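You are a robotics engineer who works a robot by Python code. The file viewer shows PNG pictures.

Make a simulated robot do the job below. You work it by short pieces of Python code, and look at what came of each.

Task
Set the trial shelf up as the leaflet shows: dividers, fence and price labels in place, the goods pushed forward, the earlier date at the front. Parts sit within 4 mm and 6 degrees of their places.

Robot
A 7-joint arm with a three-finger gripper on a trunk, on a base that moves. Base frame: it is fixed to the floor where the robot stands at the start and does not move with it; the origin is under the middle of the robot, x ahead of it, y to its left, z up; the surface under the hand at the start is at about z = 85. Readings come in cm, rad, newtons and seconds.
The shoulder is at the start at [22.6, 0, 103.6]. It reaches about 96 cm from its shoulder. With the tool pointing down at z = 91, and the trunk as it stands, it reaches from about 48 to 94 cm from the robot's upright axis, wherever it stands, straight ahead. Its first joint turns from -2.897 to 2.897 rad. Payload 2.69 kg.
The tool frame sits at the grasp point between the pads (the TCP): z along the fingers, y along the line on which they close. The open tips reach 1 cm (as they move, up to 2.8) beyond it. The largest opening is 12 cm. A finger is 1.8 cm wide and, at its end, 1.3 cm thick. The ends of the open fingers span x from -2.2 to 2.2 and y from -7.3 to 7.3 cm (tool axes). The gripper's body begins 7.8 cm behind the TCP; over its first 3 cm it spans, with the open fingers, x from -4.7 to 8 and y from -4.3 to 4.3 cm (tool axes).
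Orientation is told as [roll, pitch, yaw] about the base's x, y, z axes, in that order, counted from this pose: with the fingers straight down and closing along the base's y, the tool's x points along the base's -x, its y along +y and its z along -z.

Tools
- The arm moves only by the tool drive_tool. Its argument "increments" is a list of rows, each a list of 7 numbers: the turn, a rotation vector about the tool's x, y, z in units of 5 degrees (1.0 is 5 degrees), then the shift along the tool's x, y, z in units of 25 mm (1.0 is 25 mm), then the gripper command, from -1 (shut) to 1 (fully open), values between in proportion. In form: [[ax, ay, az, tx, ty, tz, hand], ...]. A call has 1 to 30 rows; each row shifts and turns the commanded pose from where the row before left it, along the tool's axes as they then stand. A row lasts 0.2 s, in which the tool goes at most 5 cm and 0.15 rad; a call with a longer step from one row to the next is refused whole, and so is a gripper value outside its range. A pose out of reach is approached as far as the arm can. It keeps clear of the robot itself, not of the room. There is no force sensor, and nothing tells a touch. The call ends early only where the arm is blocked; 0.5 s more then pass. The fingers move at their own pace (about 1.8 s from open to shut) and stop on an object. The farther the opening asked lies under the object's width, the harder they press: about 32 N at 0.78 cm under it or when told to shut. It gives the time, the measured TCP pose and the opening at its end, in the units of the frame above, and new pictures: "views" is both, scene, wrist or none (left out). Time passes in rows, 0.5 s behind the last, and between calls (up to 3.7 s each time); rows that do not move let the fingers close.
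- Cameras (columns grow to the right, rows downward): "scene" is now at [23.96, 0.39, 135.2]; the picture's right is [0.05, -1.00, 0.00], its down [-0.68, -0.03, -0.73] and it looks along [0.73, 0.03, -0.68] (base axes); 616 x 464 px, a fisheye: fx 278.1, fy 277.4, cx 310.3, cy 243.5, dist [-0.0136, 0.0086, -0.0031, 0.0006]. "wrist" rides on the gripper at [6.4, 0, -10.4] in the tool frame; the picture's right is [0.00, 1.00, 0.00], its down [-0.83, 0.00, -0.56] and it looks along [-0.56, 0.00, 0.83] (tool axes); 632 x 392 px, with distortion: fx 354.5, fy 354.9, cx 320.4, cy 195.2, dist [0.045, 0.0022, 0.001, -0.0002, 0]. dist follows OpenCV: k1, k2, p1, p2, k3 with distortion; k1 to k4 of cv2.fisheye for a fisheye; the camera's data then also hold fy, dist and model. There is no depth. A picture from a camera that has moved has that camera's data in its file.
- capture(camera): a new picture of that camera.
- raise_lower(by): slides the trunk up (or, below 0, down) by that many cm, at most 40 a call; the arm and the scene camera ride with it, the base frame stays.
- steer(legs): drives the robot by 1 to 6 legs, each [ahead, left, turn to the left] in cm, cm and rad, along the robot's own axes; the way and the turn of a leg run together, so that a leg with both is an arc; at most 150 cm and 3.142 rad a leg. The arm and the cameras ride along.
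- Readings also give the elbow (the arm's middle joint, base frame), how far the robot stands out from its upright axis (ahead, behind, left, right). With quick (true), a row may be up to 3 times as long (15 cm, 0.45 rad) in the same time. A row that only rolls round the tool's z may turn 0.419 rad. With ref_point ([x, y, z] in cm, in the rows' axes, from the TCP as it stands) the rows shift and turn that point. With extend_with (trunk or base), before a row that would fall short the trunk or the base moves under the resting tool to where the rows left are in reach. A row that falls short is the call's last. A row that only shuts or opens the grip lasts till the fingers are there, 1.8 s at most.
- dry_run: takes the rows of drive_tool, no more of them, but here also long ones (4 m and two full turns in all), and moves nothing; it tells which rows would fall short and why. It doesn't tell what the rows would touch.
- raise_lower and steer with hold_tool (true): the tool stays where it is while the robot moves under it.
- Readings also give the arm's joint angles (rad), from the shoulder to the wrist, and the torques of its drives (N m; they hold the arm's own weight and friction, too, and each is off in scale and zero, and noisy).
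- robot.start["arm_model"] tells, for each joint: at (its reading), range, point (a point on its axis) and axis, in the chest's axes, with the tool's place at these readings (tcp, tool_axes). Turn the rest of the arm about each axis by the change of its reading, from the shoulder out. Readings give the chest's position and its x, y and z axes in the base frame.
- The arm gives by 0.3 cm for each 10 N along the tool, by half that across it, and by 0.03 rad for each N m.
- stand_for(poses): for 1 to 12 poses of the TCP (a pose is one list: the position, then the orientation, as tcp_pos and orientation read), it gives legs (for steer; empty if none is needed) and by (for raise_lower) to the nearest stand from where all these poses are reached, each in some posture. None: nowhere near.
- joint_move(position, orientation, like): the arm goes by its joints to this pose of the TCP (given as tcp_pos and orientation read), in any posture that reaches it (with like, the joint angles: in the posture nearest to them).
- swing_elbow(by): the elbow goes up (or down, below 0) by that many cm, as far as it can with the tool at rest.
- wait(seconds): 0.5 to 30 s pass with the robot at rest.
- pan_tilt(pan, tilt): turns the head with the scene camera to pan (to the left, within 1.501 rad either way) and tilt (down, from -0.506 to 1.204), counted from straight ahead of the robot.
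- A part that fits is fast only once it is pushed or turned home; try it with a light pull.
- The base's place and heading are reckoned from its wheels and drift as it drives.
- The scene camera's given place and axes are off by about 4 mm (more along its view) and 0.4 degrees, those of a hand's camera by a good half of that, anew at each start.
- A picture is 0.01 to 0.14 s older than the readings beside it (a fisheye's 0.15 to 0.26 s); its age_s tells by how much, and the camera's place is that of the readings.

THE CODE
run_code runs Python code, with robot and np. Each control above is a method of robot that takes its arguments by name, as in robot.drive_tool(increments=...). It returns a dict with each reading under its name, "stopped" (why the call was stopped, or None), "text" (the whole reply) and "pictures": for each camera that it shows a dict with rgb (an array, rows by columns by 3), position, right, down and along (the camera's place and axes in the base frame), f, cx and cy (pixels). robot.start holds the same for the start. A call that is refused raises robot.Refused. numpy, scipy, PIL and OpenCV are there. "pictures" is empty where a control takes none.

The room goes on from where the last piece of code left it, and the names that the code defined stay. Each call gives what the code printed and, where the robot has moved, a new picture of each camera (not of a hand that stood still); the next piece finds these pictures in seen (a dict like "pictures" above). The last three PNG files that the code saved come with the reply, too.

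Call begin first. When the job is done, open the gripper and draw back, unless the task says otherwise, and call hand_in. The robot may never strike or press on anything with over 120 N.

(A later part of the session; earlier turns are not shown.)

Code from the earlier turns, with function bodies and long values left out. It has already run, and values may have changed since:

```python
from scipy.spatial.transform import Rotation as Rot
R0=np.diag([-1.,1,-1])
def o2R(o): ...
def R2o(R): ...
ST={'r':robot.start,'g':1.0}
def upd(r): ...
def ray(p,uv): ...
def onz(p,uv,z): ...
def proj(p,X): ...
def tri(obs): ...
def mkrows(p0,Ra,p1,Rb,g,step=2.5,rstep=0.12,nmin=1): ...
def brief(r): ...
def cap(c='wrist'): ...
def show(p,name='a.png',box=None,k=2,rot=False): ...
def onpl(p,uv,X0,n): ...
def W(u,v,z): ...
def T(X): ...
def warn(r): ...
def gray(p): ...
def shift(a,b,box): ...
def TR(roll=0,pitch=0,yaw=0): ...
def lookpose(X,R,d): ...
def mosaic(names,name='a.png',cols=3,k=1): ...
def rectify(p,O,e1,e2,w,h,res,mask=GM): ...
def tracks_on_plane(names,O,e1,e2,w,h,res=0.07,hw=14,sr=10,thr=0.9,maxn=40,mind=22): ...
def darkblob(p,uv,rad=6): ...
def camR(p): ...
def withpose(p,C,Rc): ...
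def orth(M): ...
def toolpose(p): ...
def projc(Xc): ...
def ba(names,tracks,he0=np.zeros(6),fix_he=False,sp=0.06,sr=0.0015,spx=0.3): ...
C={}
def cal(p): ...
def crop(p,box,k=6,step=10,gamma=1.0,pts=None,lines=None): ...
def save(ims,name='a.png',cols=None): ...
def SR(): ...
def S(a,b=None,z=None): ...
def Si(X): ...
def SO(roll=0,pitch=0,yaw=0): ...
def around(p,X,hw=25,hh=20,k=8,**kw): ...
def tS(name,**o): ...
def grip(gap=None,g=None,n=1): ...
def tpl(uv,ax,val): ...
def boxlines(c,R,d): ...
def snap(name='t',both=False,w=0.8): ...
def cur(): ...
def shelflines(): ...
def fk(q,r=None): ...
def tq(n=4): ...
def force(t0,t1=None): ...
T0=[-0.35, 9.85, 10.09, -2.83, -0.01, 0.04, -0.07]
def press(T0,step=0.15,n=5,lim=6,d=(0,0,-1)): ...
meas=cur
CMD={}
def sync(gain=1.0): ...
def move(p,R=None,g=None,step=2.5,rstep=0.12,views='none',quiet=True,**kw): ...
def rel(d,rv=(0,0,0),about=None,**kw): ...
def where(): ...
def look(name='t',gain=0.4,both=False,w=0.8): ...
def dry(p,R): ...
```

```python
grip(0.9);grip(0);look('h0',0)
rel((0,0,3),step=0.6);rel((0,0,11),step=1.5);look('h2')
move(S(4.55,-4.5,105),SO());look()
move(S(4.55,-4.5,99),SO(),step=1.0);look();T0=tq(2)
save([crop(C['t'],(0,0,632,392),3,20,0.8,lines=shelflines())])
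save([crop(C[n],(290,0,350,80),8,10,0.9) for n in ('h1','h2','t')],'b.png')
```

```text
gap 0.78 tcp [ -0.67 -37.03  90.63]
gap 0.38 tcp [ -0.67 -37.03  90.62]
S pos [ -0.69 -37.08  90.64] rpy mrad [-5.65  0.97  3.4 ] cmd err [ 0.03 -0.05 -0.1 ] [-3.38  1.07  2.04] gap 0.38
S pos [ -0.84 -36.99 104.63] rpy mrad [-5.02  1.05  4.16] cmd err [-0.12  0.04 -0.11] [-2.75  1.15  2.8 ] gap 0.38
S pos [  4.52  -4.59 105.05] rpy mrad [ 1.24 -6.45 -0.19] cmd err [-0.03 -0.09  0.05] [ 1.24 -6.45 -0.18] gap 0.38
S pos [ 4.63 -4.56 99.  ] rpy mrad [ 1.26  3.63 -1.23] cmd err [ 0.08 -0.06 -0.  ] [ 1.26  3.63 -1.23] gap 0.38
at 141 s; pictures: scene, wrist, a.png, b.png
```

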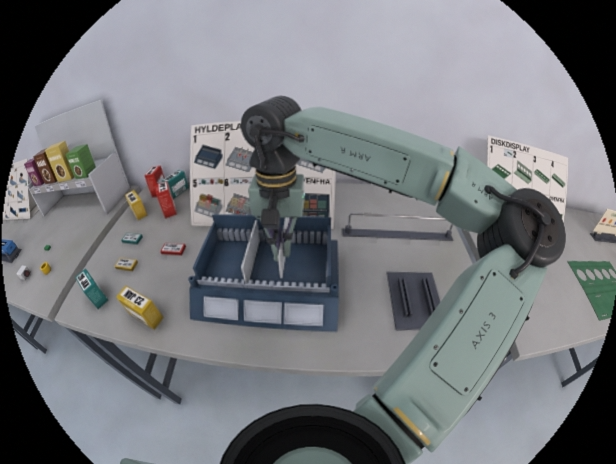

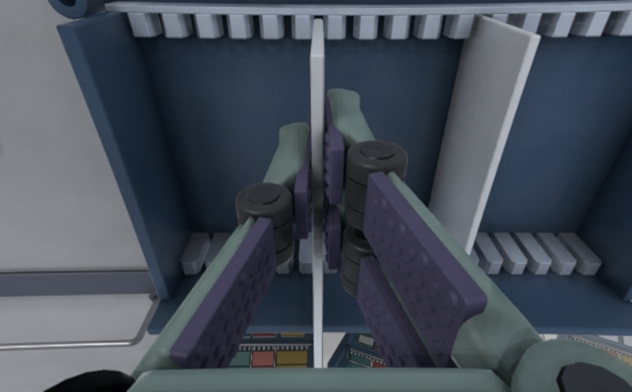

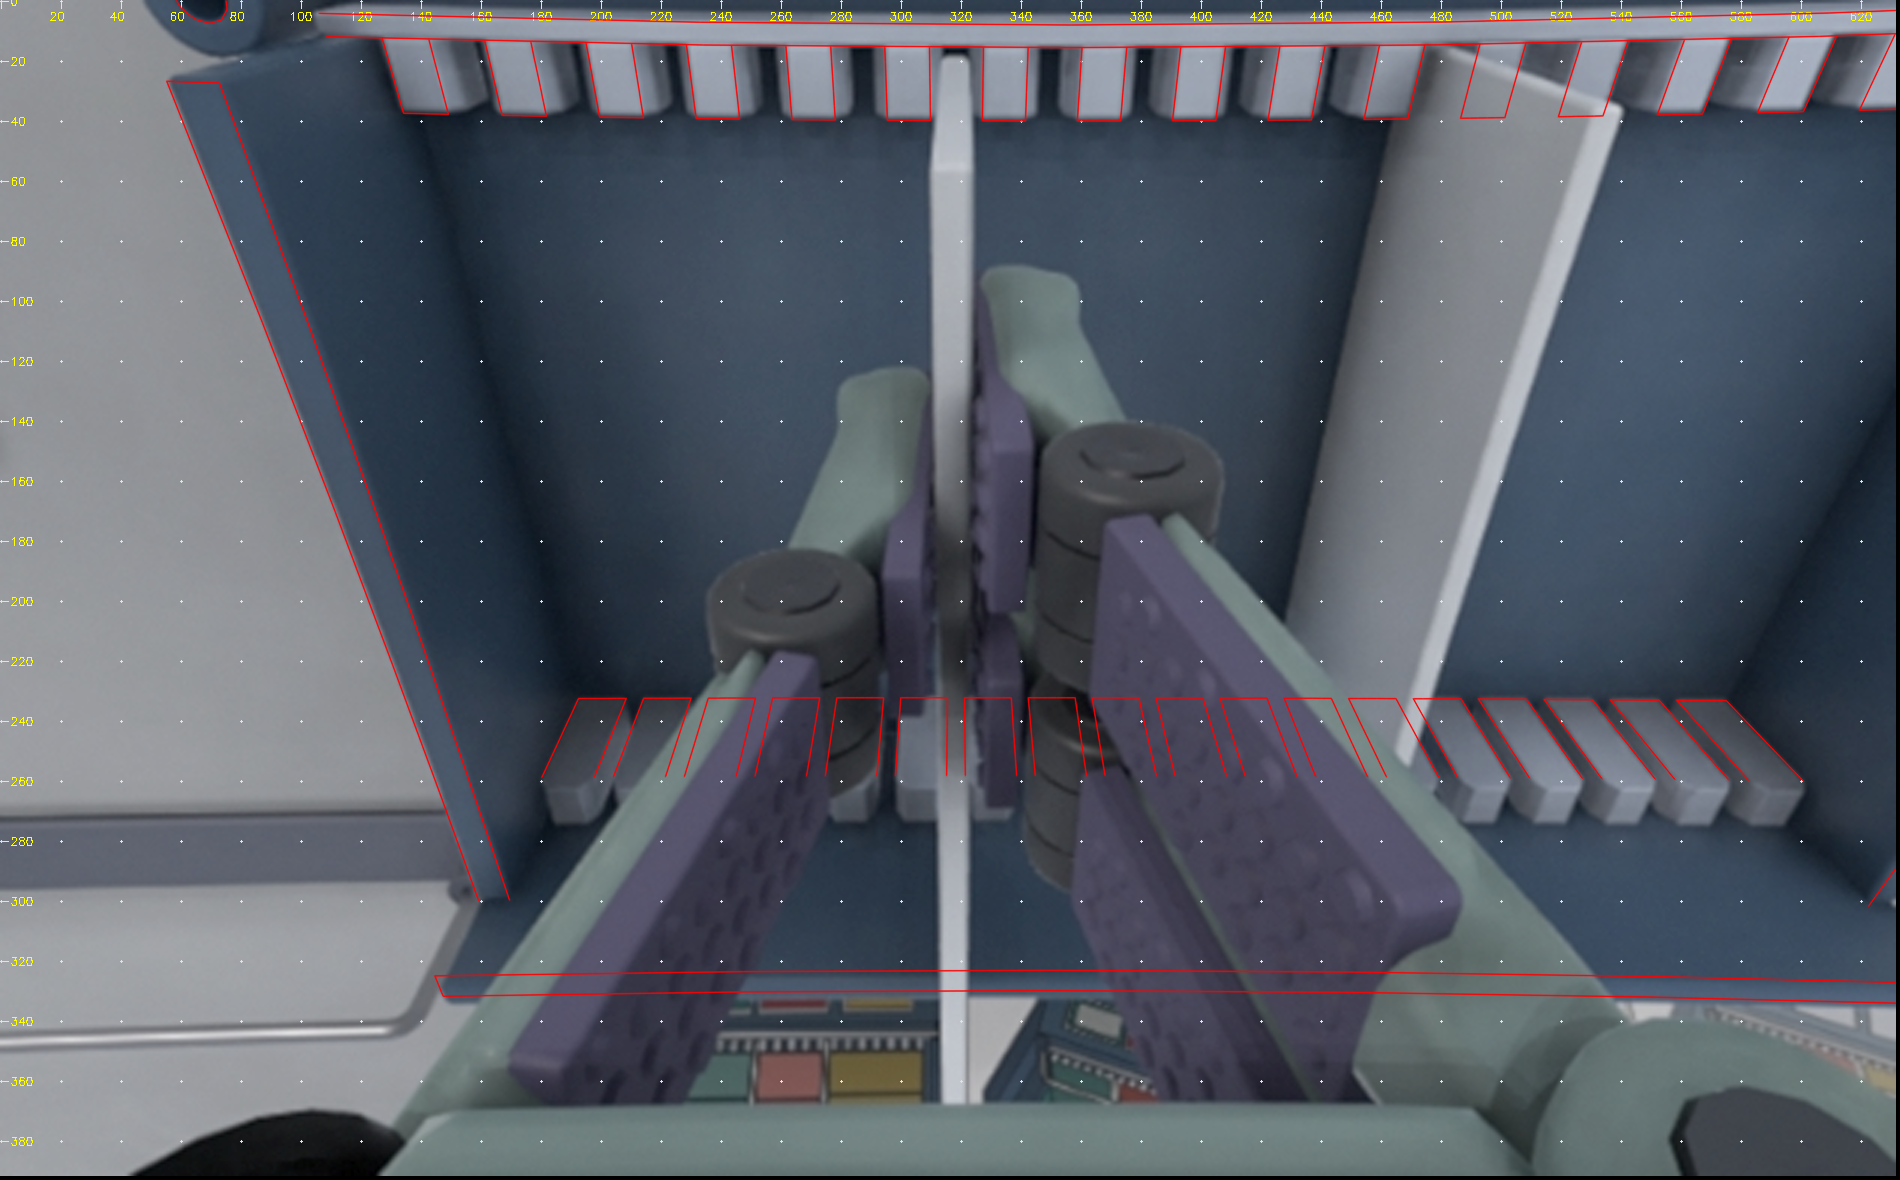

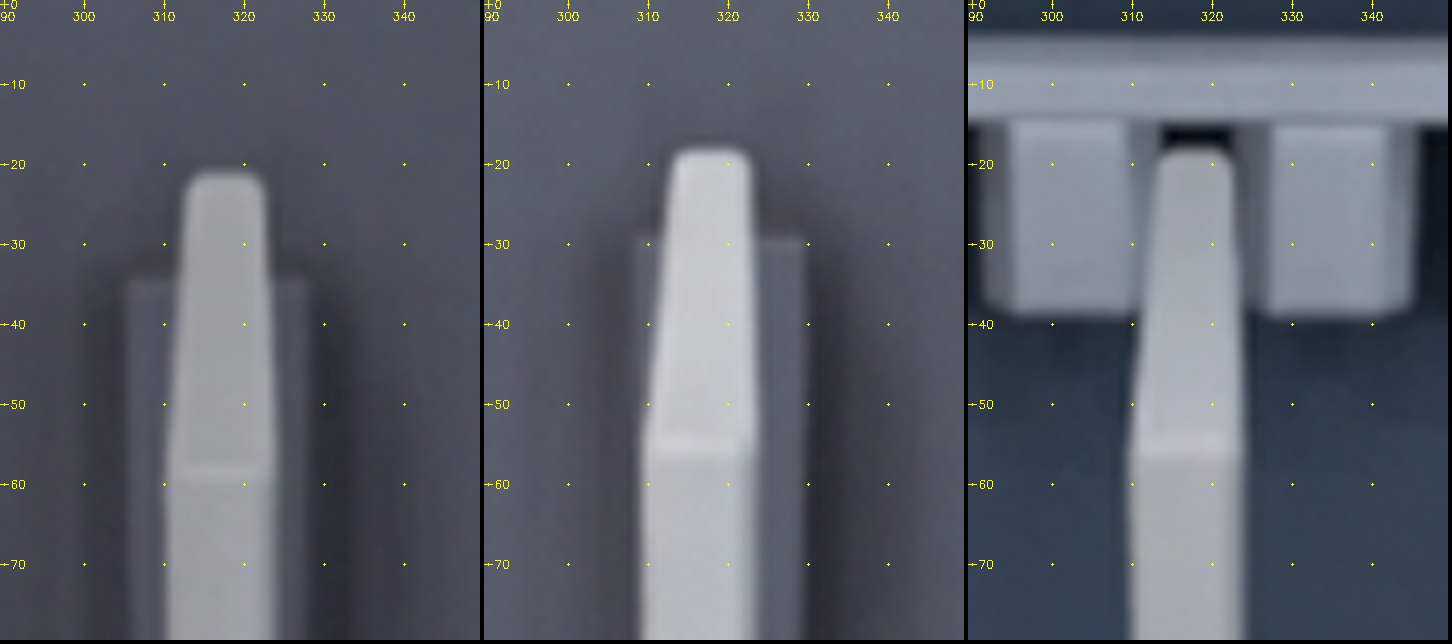

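```python
rel((0.2,0.02,-1.0),step=0.3);rel((0,0,-0.9),step=0.3);look('t2',0);force(T0)
save([crop(C[n],(260,0,380,70),7,10,0.9) for n in ('t2',)])
```

```text
S pos [ 4.72 -4.51 97.12] rpy mrad [ 1.37  4.34 -0.79] cmd err [-0.06 -0.    0.02] [ 0.87  2.89 -0.3 ] gap 0.38
force on tool (S axes) N [ 0.66  0.08 -0.54] torque [-0.04  0.14 -0.04]
at 144 s; pictures: scene, wrist, a.png
```

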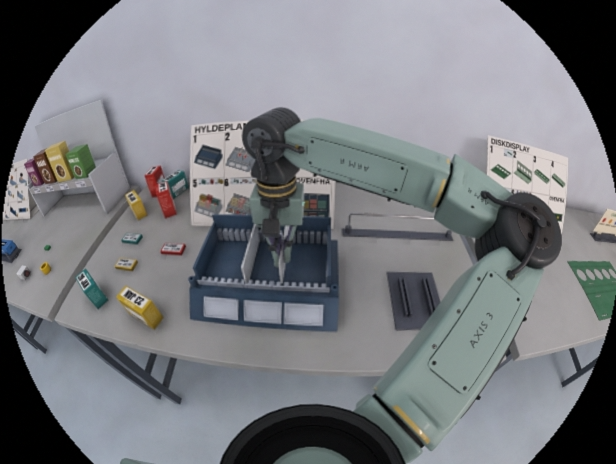

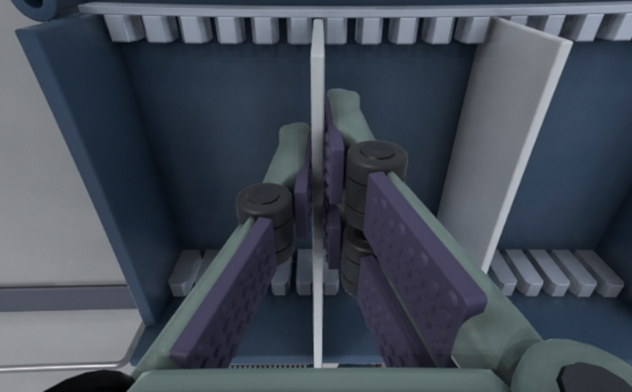

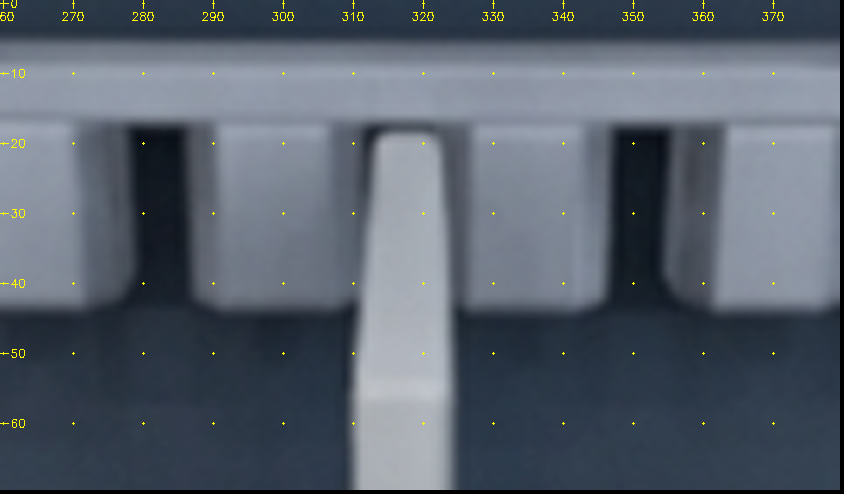

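```python
rel((0.1,0,0));rel((0,0,-0.8),step=0.2);look('t2',0);F=force(T0)
if F[2]<4:
    rel((0,0,-0.8),step=0.2);look('t2',0);F=force(T0)
    if F[2]<4: press(T0,0.2,4,5)
save([crop(C[n],(260,0,380,70),7,10,0.9) for n in ('t2',)])
```

```text
S pos [ 4.89 -4.61 96.31] rpy mrad [ 1.09  3.37 -0.56] cmd err [ 0.01 -0.11  0.01] [ 0.58  1.92 -0.07] gap 0.38
force on tool (S axes) N [ 0.94  0.1  -0.28] torque [ 0.01  0.23 -0.  ]
S pos [ 4.86 -4.56 95.5 ] rpy mrad [ 1.47  3.18 -0.58] cmd err [-0.02 -0.06 -0.  ] [ 0.97  1.73 -0.09] gap 0.38
force on tool (S axes) N [ 1.28  0.26 -0.33] torque [-0.    0.33  0.01]
S pos [ 4.89 -4.53 95.24] rpy mrad [ 0.57  3.25 -1.54] cmd err [ 0.01 -0.03 -0.06] [ 0.06  1.79 -1.05] gap 0.38
force on tool (S axes) N [ 1.23  0.32 -0.67] torque [0.01 0.29 0.03]
S pos [ 4.85 -4.54 95.2 ] rpy mrad [ 1.2   1.3  -0.24] cmd err [-0.04 -0.04  0.11] [ 0.7  -0.15  0.25] gap 0.38
force on tool (S axes) N [0.87 0.1  1.37] torque [0.04 0.18 0.02]
S pos [ 4.84 -4.54 95.2 ] rpy mrad [ 1.22  0.11 -0.31] cmd err [-0.04 -0.04  0.3 ] [ 0.71 -1.34  0.18] gap 0.38
force on tool (S axes) N [ 0.77 -0.2   6.65] torque [0.24 0.17 0.1 ]
at 152 s; pictures: scene, wrist, a.png
```

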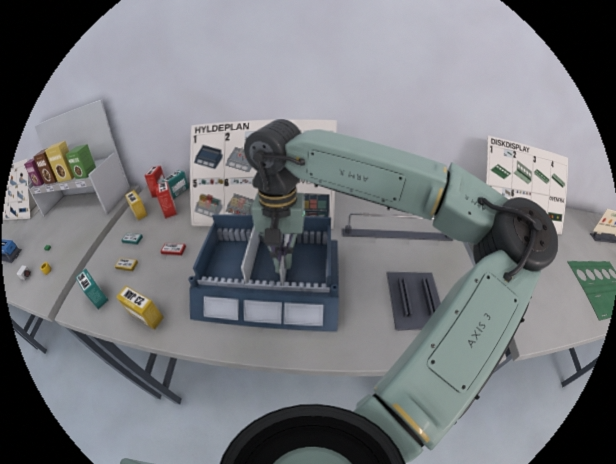

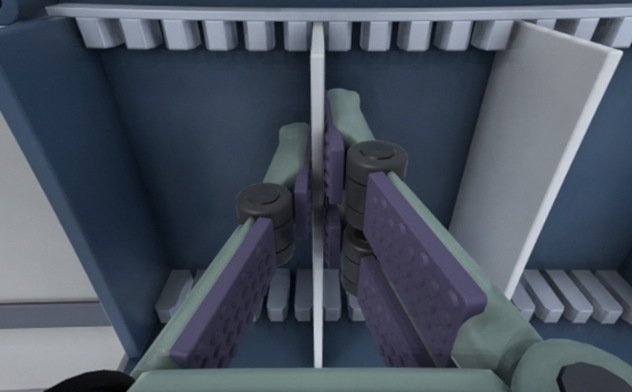

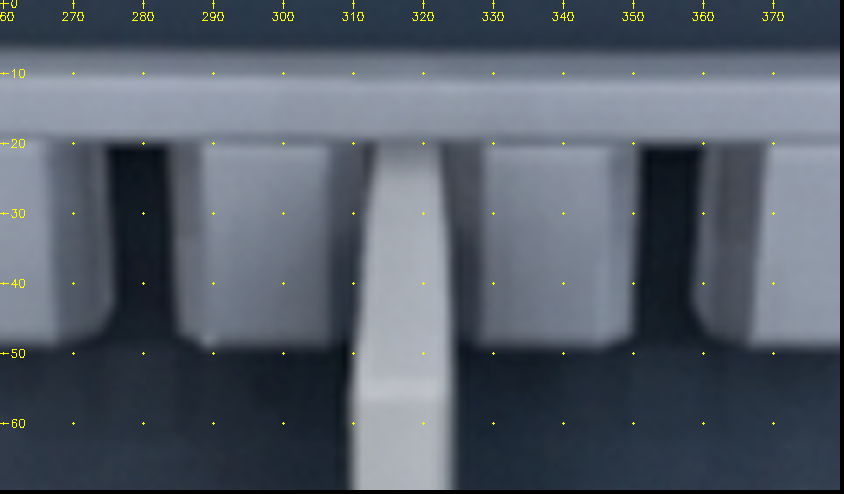

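```python
rel((0,0,0.25));grip(2.5)
rel((0,0,10),step=1.5);grip(12);look('i2')
move(S(14,-34,104),SO(0,0,0));look('f0')
move(S(22,-34,102),SO(0,0.2,-0.8));look('f1')
move(S(24.2,-34,100),SO(0,0,-np.pi/2));look('f2',both=True)
print(ST['r']['joint angles'])
for n,f in zip(['f0','f1','f2'],'abc'): save(crop(C[n],(0,0,632,392),2,20,0.9),f+'.png')
```

```text
gap 2.47 tcp [ 4.8  -4.53 95.18]
gap 11.98 tcp [  4.85  -4.49 105.07]
S pos [  4.9   -4.52 105.07] rpy mrad [0.91 1.25 0.19] cmd err [ 0.02 -0.01 -0.07] [ 0.41 -0.2   0.69] gap 11.98
S pos [ 13.92 -34.07 104.04] rpy mrad [ 1.59  2.79 -1.09] cmd err [-0.08 -0.07  0.04] [ 1.6   2.79 -1.09] gap 11.98
S pos [ 22.01 -34.07 101.94] rpy mrad [   5.49  196.43 -801.3 ] cmd err [ 0.01 -0.07 -0.06] [ 1.19 -6.35 -2.38] gap 11.98
S pos [ 24.13 -34.07 100.17] rpy mrad [    3.41    -3.34 -1573.06] cmd err [-0.07 -0.07  0.17] [-3.34 -3.4  -2.26] gap 11.98
[0.909, 1.911, -1.545, 1.052, -1.288, 1.756, -1.396]
at 166 s; pictures: scene, wrist, a.png, b.png, c.png
```

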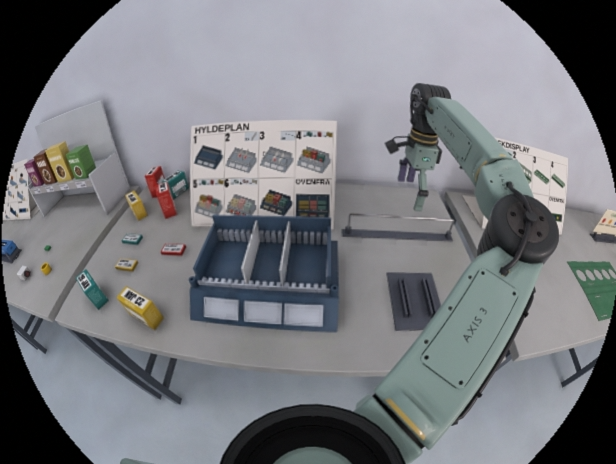

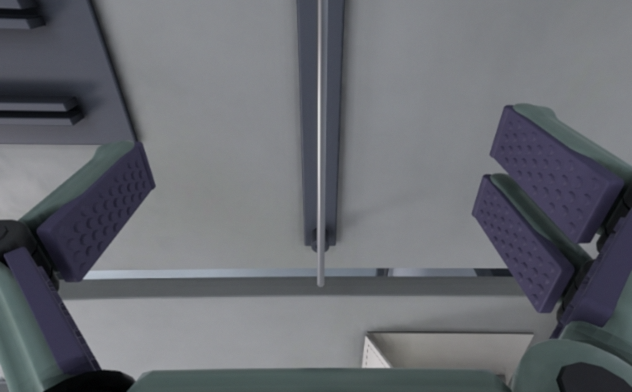

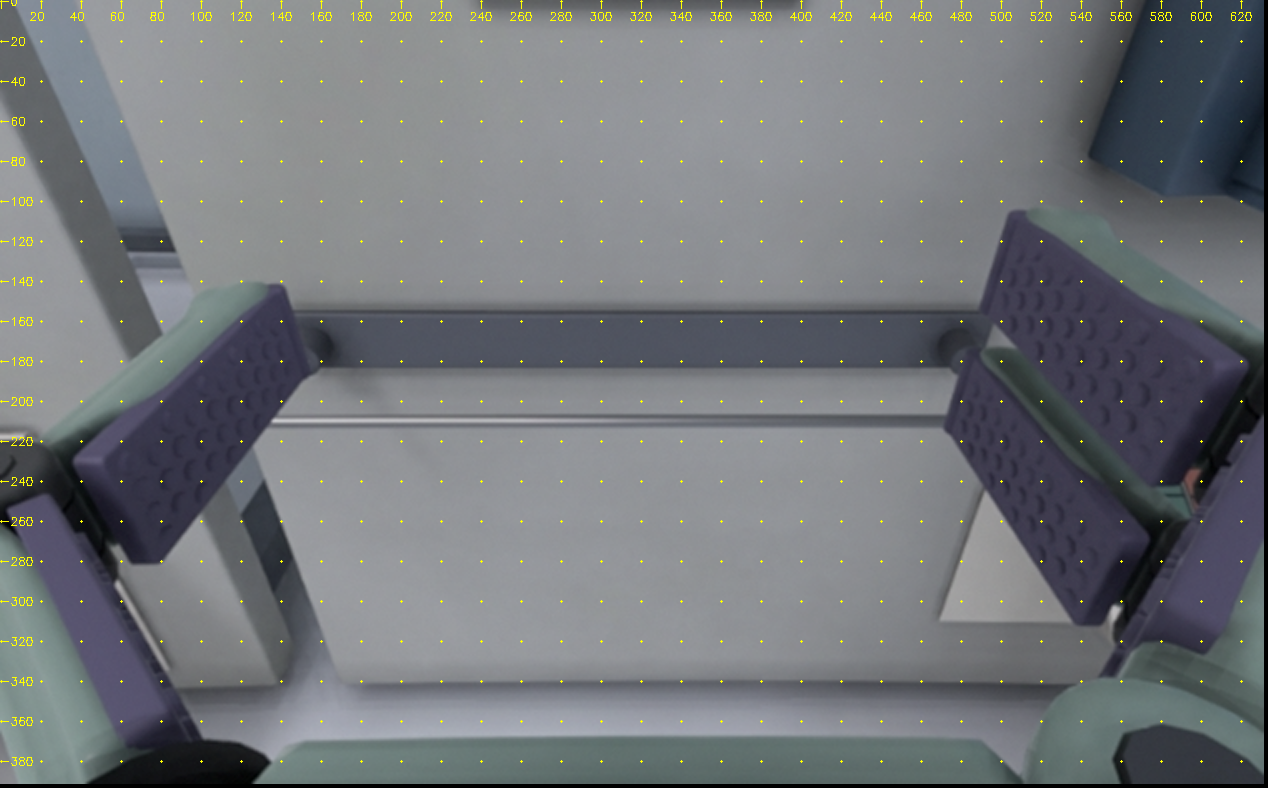

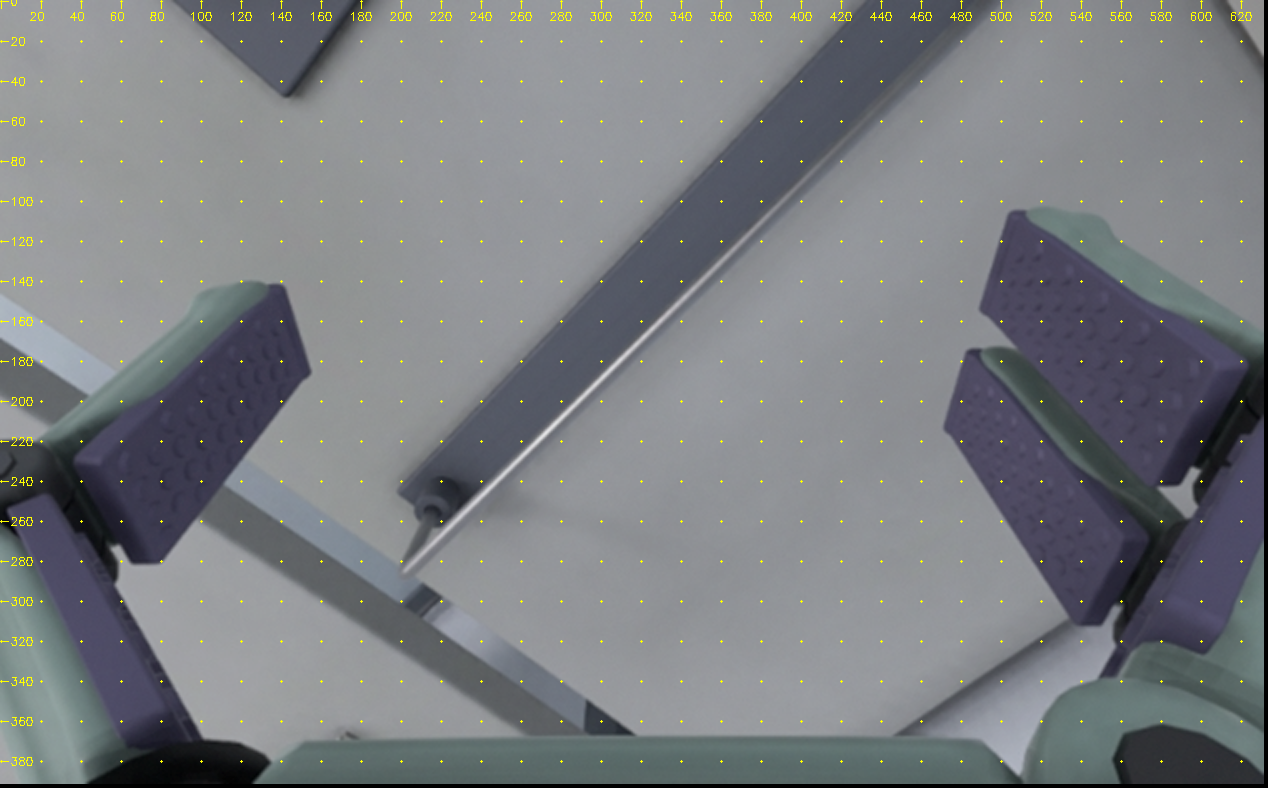

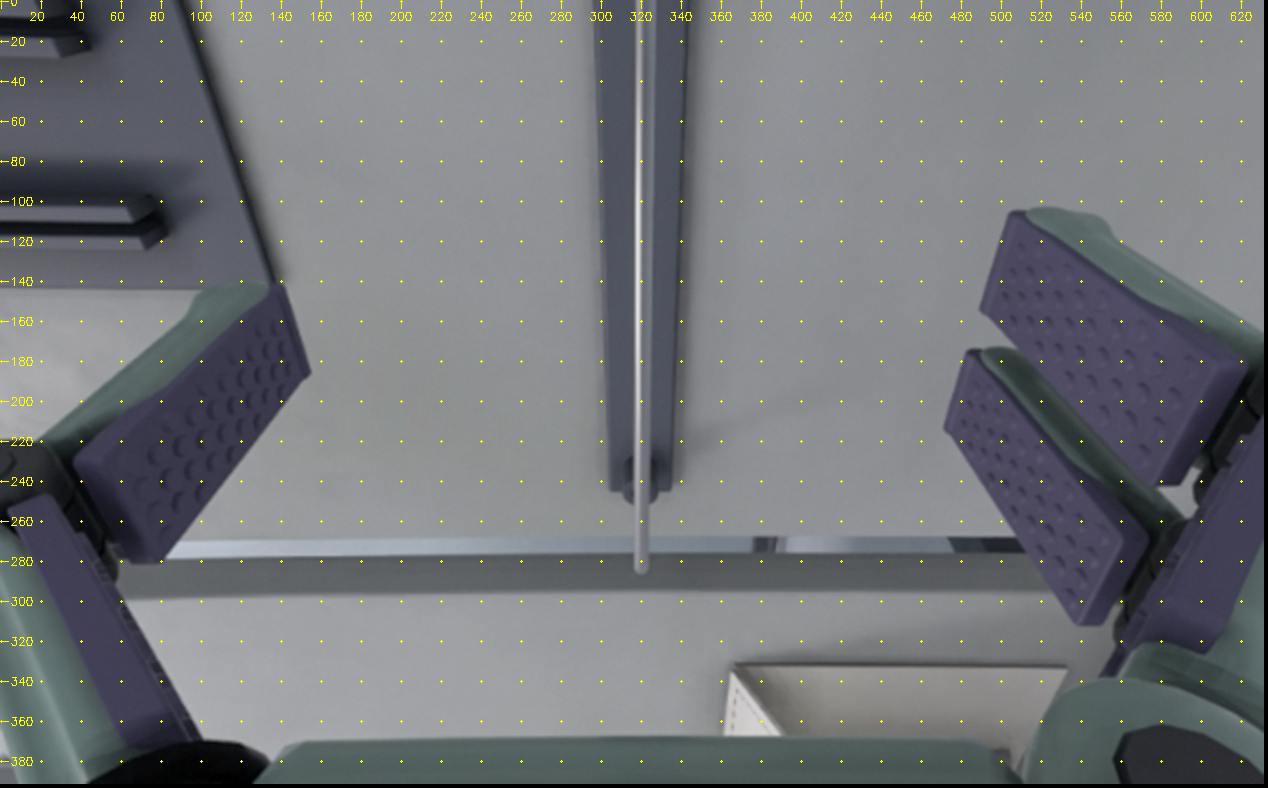

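```python
def onS(p,uv,ax,val):
    n=SR()[:,ax];X0=S(np.eye(3)[ax]*val);return Si(onpl(p,uv,X0,n)[0])
for z in (91.2,91.5,91.8):
    print(z,onS(C['f2'],(322.3,10),2,z),onS(C['f2'],(320.3,275),2,z),onS(C['f0'],(150,209.7),2,z),onS(C['f0'],(460,209.7),2,z),onS(C['f1'],(300,188.5),2,z))
tS('holder R sock top',f1=(215.7,254.5),e0=(178.5,314),e2=(116,268.5))
def fence(c,R=None,h=6.3,w=14.87):
    R=SR() if R is None else R
    return [np.array([c+R@np.array(v) for v in [(0,-w,-h),(0,-w,0),(0,w,0),(0,w,-h)]])]
fl=fence(S(24.3,-34.05,91.5))
save([around(C[n],S(24.3,b,89),30,35,k=7,lines=fl) for n,b in (('e0',-19.2),('e2',-19.2),('e1',-19.2),('e0',-48.9),('e2',-48.9),('f1',-48.9),('f2',-48.9))],cols=4)
```

```text
91.2 [ 24.41 -30.02  91.2 ] [ 24.36 -48.25  91.2 ] [ 24.55 -47.43  91.2 ] [ 24.55 -22.57  91.2 ] [ 24.4  -38.13  91.2 ]
91.5 [ 24.4  -29.99  91.5 ] [ 24.36 -47.93  91.5 ] [ 24.33 -47.26  91.5 ] [ 24.33 -22.72  91.5 ] [ 24.33 -38.04  91.5 ]
91.8 [ 24.4  -29.95  91.8 ] [ 24.36 -47.61  91.8 ] [ 24.11 -47.08  91.8 ] [ 24.11 -22.87  91.8 ] [ 24.25 -37.94  91.8 ]
holder R sock top [ 24.35 -48.84  87.22] [[-0.1, 0.5], [-0.2, 0.3], [0.8, -0.5]]
at 166 s; pictures: a.png
```

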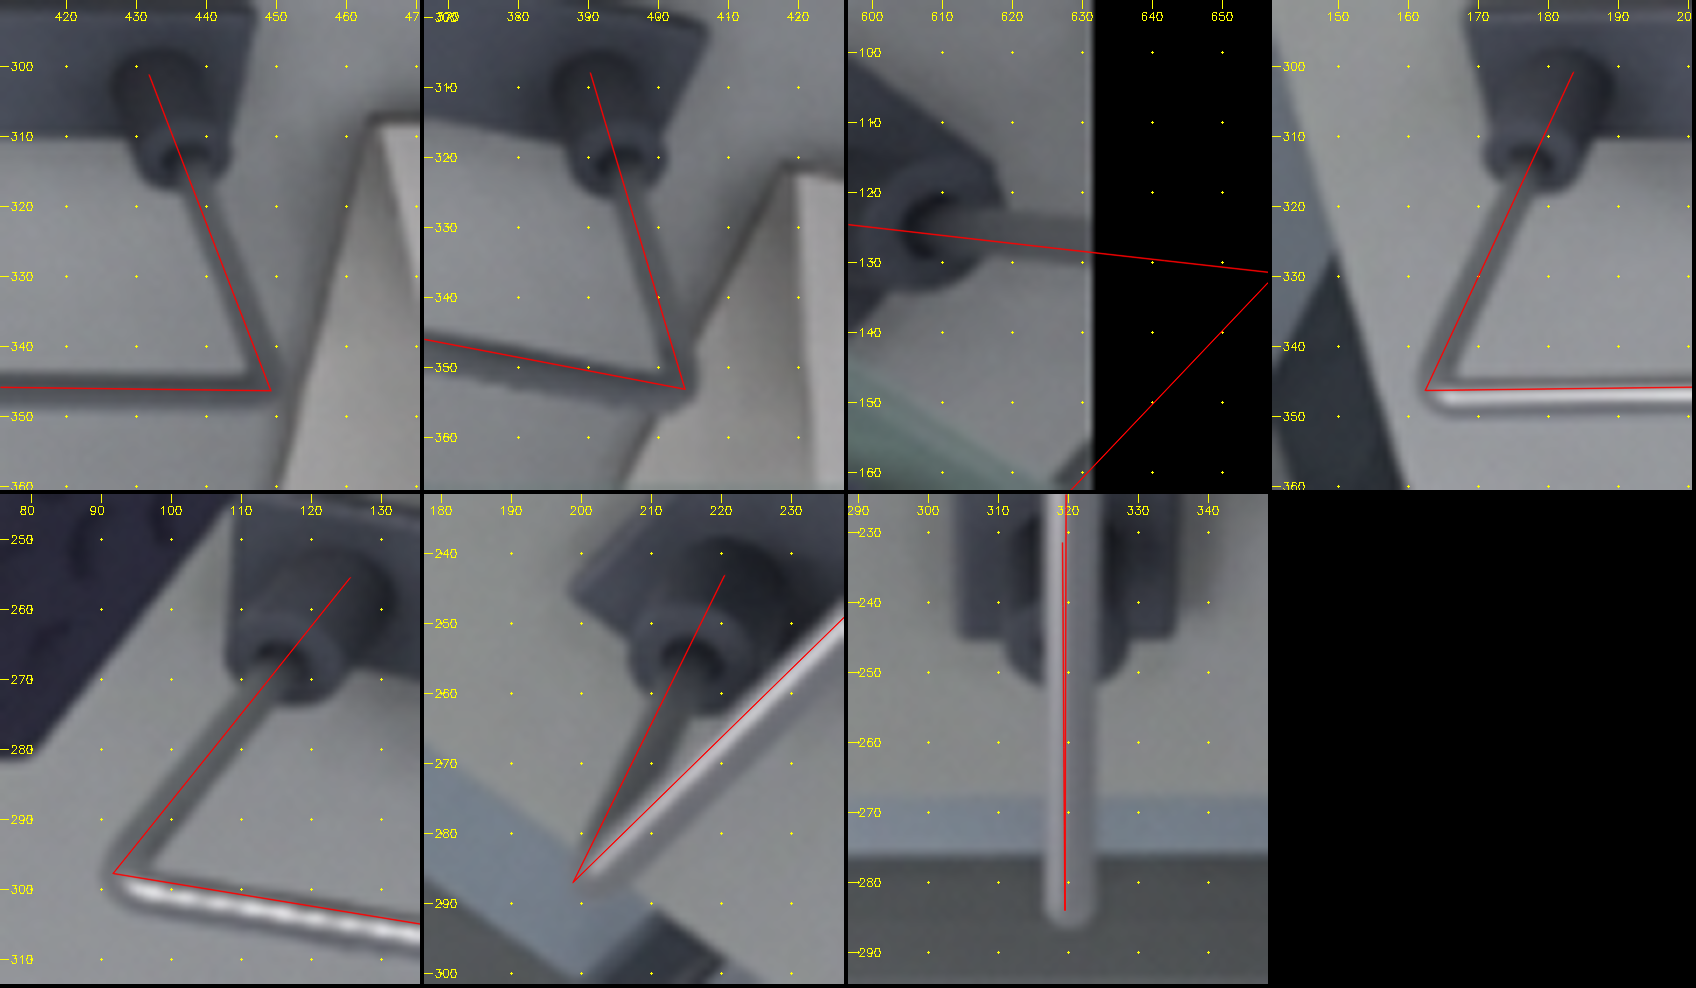

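```python
def RS(rv): return Rot.from_rotvec(SR()@np.array(rv,float)).as_matrix()
RF=RS((0,-0.3,0))@SO(0,0,-np.pi/2)
barc=S(24.38,-34.77,91.4)
tg=barc-0.7*RF[:,2]
grip(3)
move(tg-6*RF[:,2],RF);look()
move(tg,RF,step=1.0);look('t')
fl=fence(S(24.38,-34.02,91.4),h=6.2)
save(crop(C['t'],(200,0,440,392),4,20,0.9,lines=fl))
```

```text
gap 2.99 tcp [ 24.16 -34.01 100.13]
S pos [ 22.44 -34.88  97.86] rpy mrad [  297.17     0.91 -1574.16] cmd err [ 0.04 -0.11  0.06] [ 0.91  2.83 -3.36] gap 2.99
S pos [ 24.18 -34.85  92.1 ] rpy mrad [  298.89    -0.03 -1573.42] cmd err [ 0.   -0.08  0.03] [-0.03  1.11 -2.63] gap 2.99
at 172 s; pictures: scene, wrist, a.png
```

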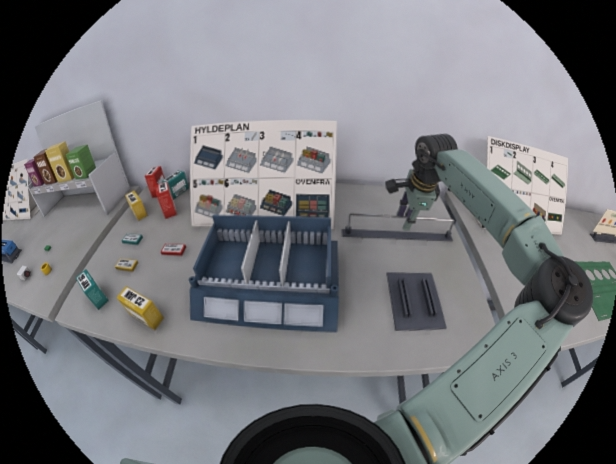

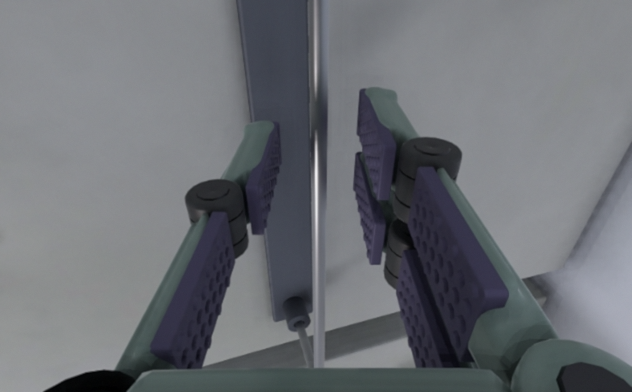

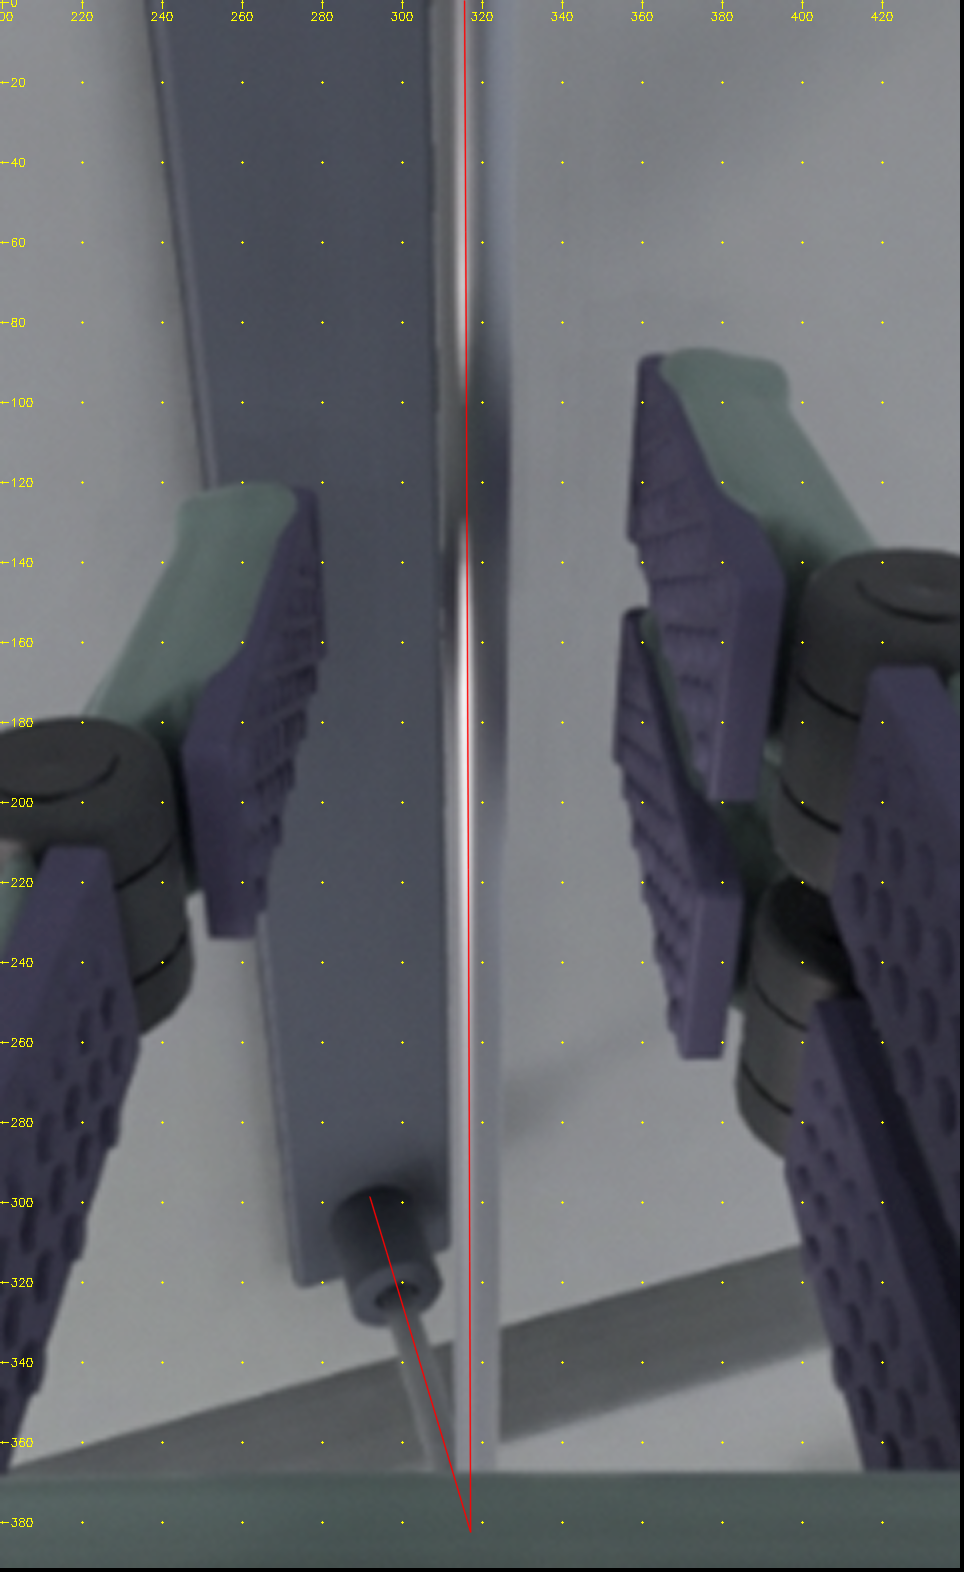

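```python
T0=tq(2)
grip(1.1);grip(0);look('k0',0);force(T0)
rel((0,0,1.0),step=0.25);look('k1',0);force(T0)
rel((0,0,2.2),step=0.4);look('k2',0,both=True);force(T0)
save([crop(C[n],(270,260,350,380),7,10,0.8) for n in ('k0','k1','k2')])
save(crop(C['k2_s'],(330,170,470,260),8,10,0.9),'b.png')
```

```text
gap 1.11 tcp [ 24.27 -34.84  92.17]
gap 0.47 tcp [ 24.28 -34.83  92.16]
S pos [ 24.17 -34.85  92.11] rpy mrad [  299.34    -0.21 -1567.98] cmd err [-0.01 -0.05  0.03] [-0.2   0.22  3.87] gap 0.47
force on tool (S axes) N [ 0.16  0.06 -0.09] torque [ 0.04  0.02 -0.03]
S pos [ 24.08 -34.78  93.07] rpy mrad [  299.49     2.2  -1570.15] cmd err [-0.09  0.03 -0.01] [2.21 0.06 1.69] gap 0.47
force on tool (S axes) N [ 0.33 -0.04 -0.46] torque [-0.01  0.04 -0.07]
S pos [ 24.19 -34.69  95.36] rpy mrad [  297.75     0.69 -1568.05] cmd err [0.02 0.12 0.08] [0.7 1.8 3.8] gap 0.47
force on tool (S axes) N [-0.85  0.31 -0.48] torque [-0.08 -0.17 -0.01]
at 180 s; pictures: scene, wrist, a.png, b.png
```

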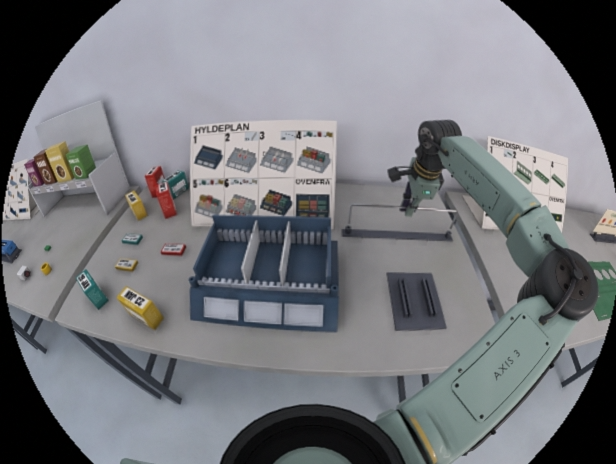

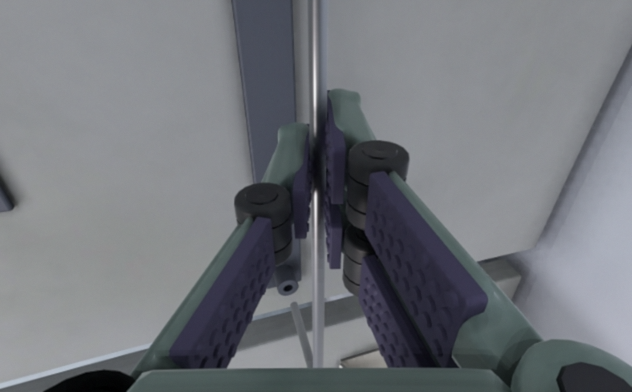

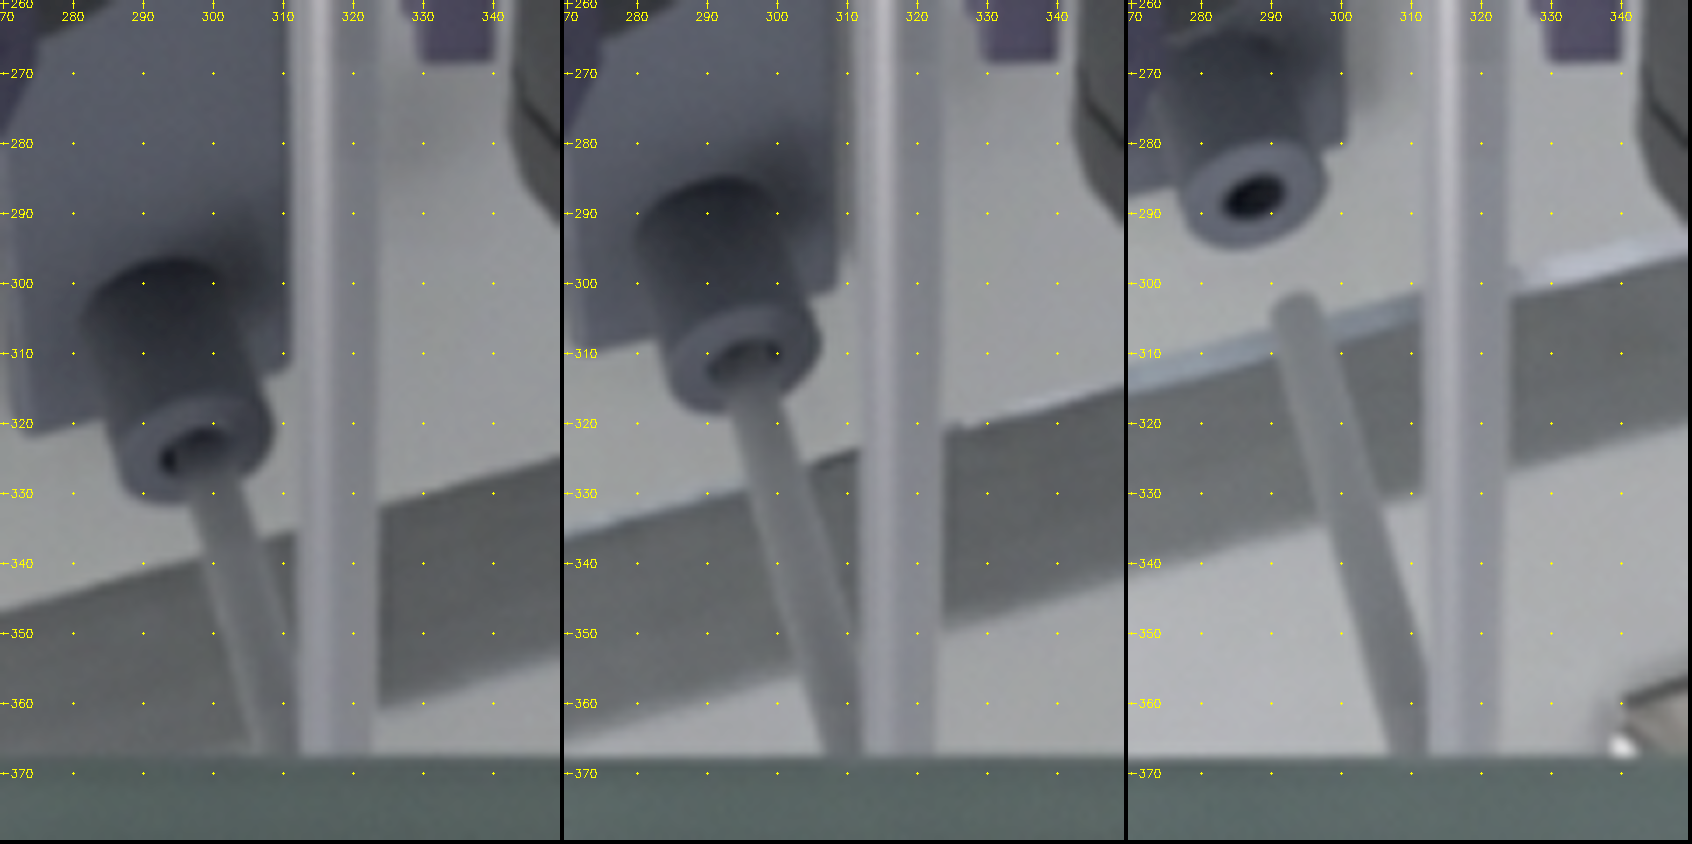

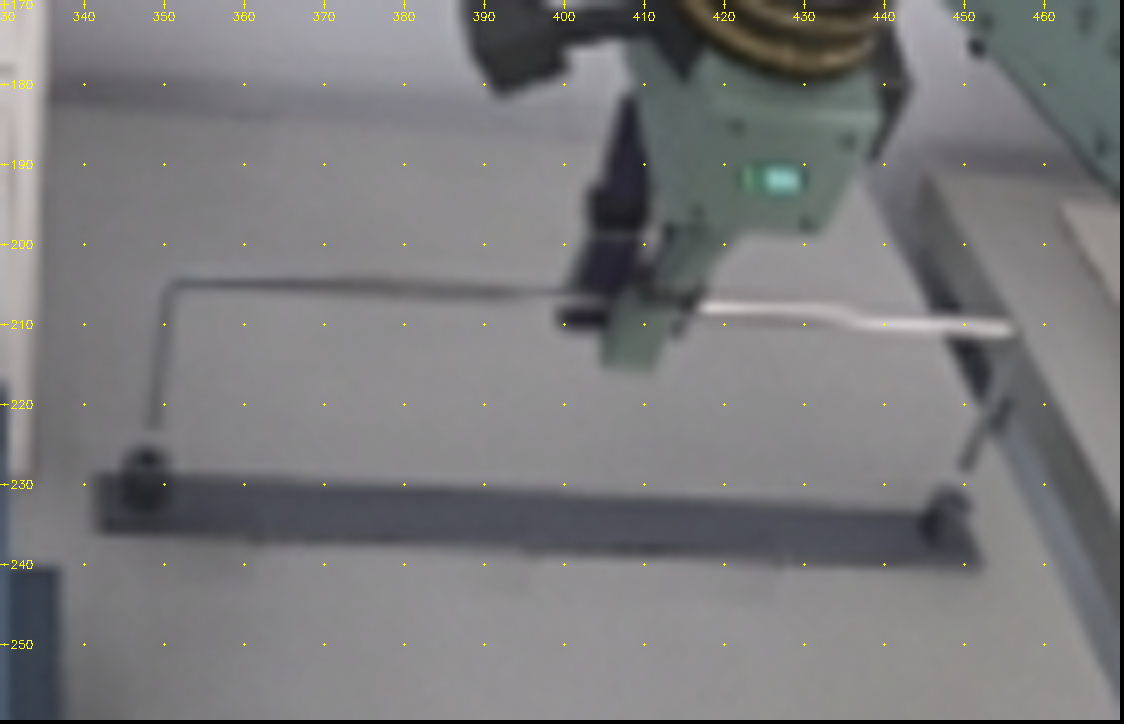

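```python
print('tip',onS(C['k2'],(293.7,304.8),1,-48.85),'hole',onS(C['k2'],darkblob(C['k2'],(287.5,287.5),6),2,87.2))
t,R=C['k2']['T'];tipT=R.T@(S(onS(C['k2'],(293.7,304.8),1,-48.85+0.12))-t);print(tipT)
rel((0,0,11),step=1.5)
move(S(10,-34.77,106.5),RF)
move(S(-0.2,-0.75,106.5),RF);look()
move(S(-0.2,-0.8,101.0),RF,step=1);look('t',both=True);T0=tq(2)
t,R=C['t']['T'];print('tip now',Si(t+R@tipT),ST['r']['joint angles'])
save(crop(C['t'],(200,200,440,392),6,20,0.8,lines=shelflines()))
save(crop(C['t_s'],(180,220,350,320),7,10,0.8),'b.png')
```

```text
tip [ 24.48 -48.85  88.91] hole [ 24.41 -48.93  87.2 ]
[-14.05  -1.65   6.14]
S pos [ -0.4   -0.86 106.52] rpy mrad [  299.76    -0.32 -1568.09] cmd err [-0.2  -0.11  0.02] [-0.32  0.23  2.7 ] gap 0.47
S pos [ -0.27  -0.76 100.89] rpy mrad [  299.71     0.28 -1567.2 ] cmd err [-0.07  0.04 -0.11] [0.28 0.29 3.6 ] gap 0.47
tip now [  0.02 -14.81  94.53] [0.918, 1.957, -1.077, 2.302, -1.257, 1.621, -0.086]
at 191 s; pictures: scene, wrist, a.png, b.png
```

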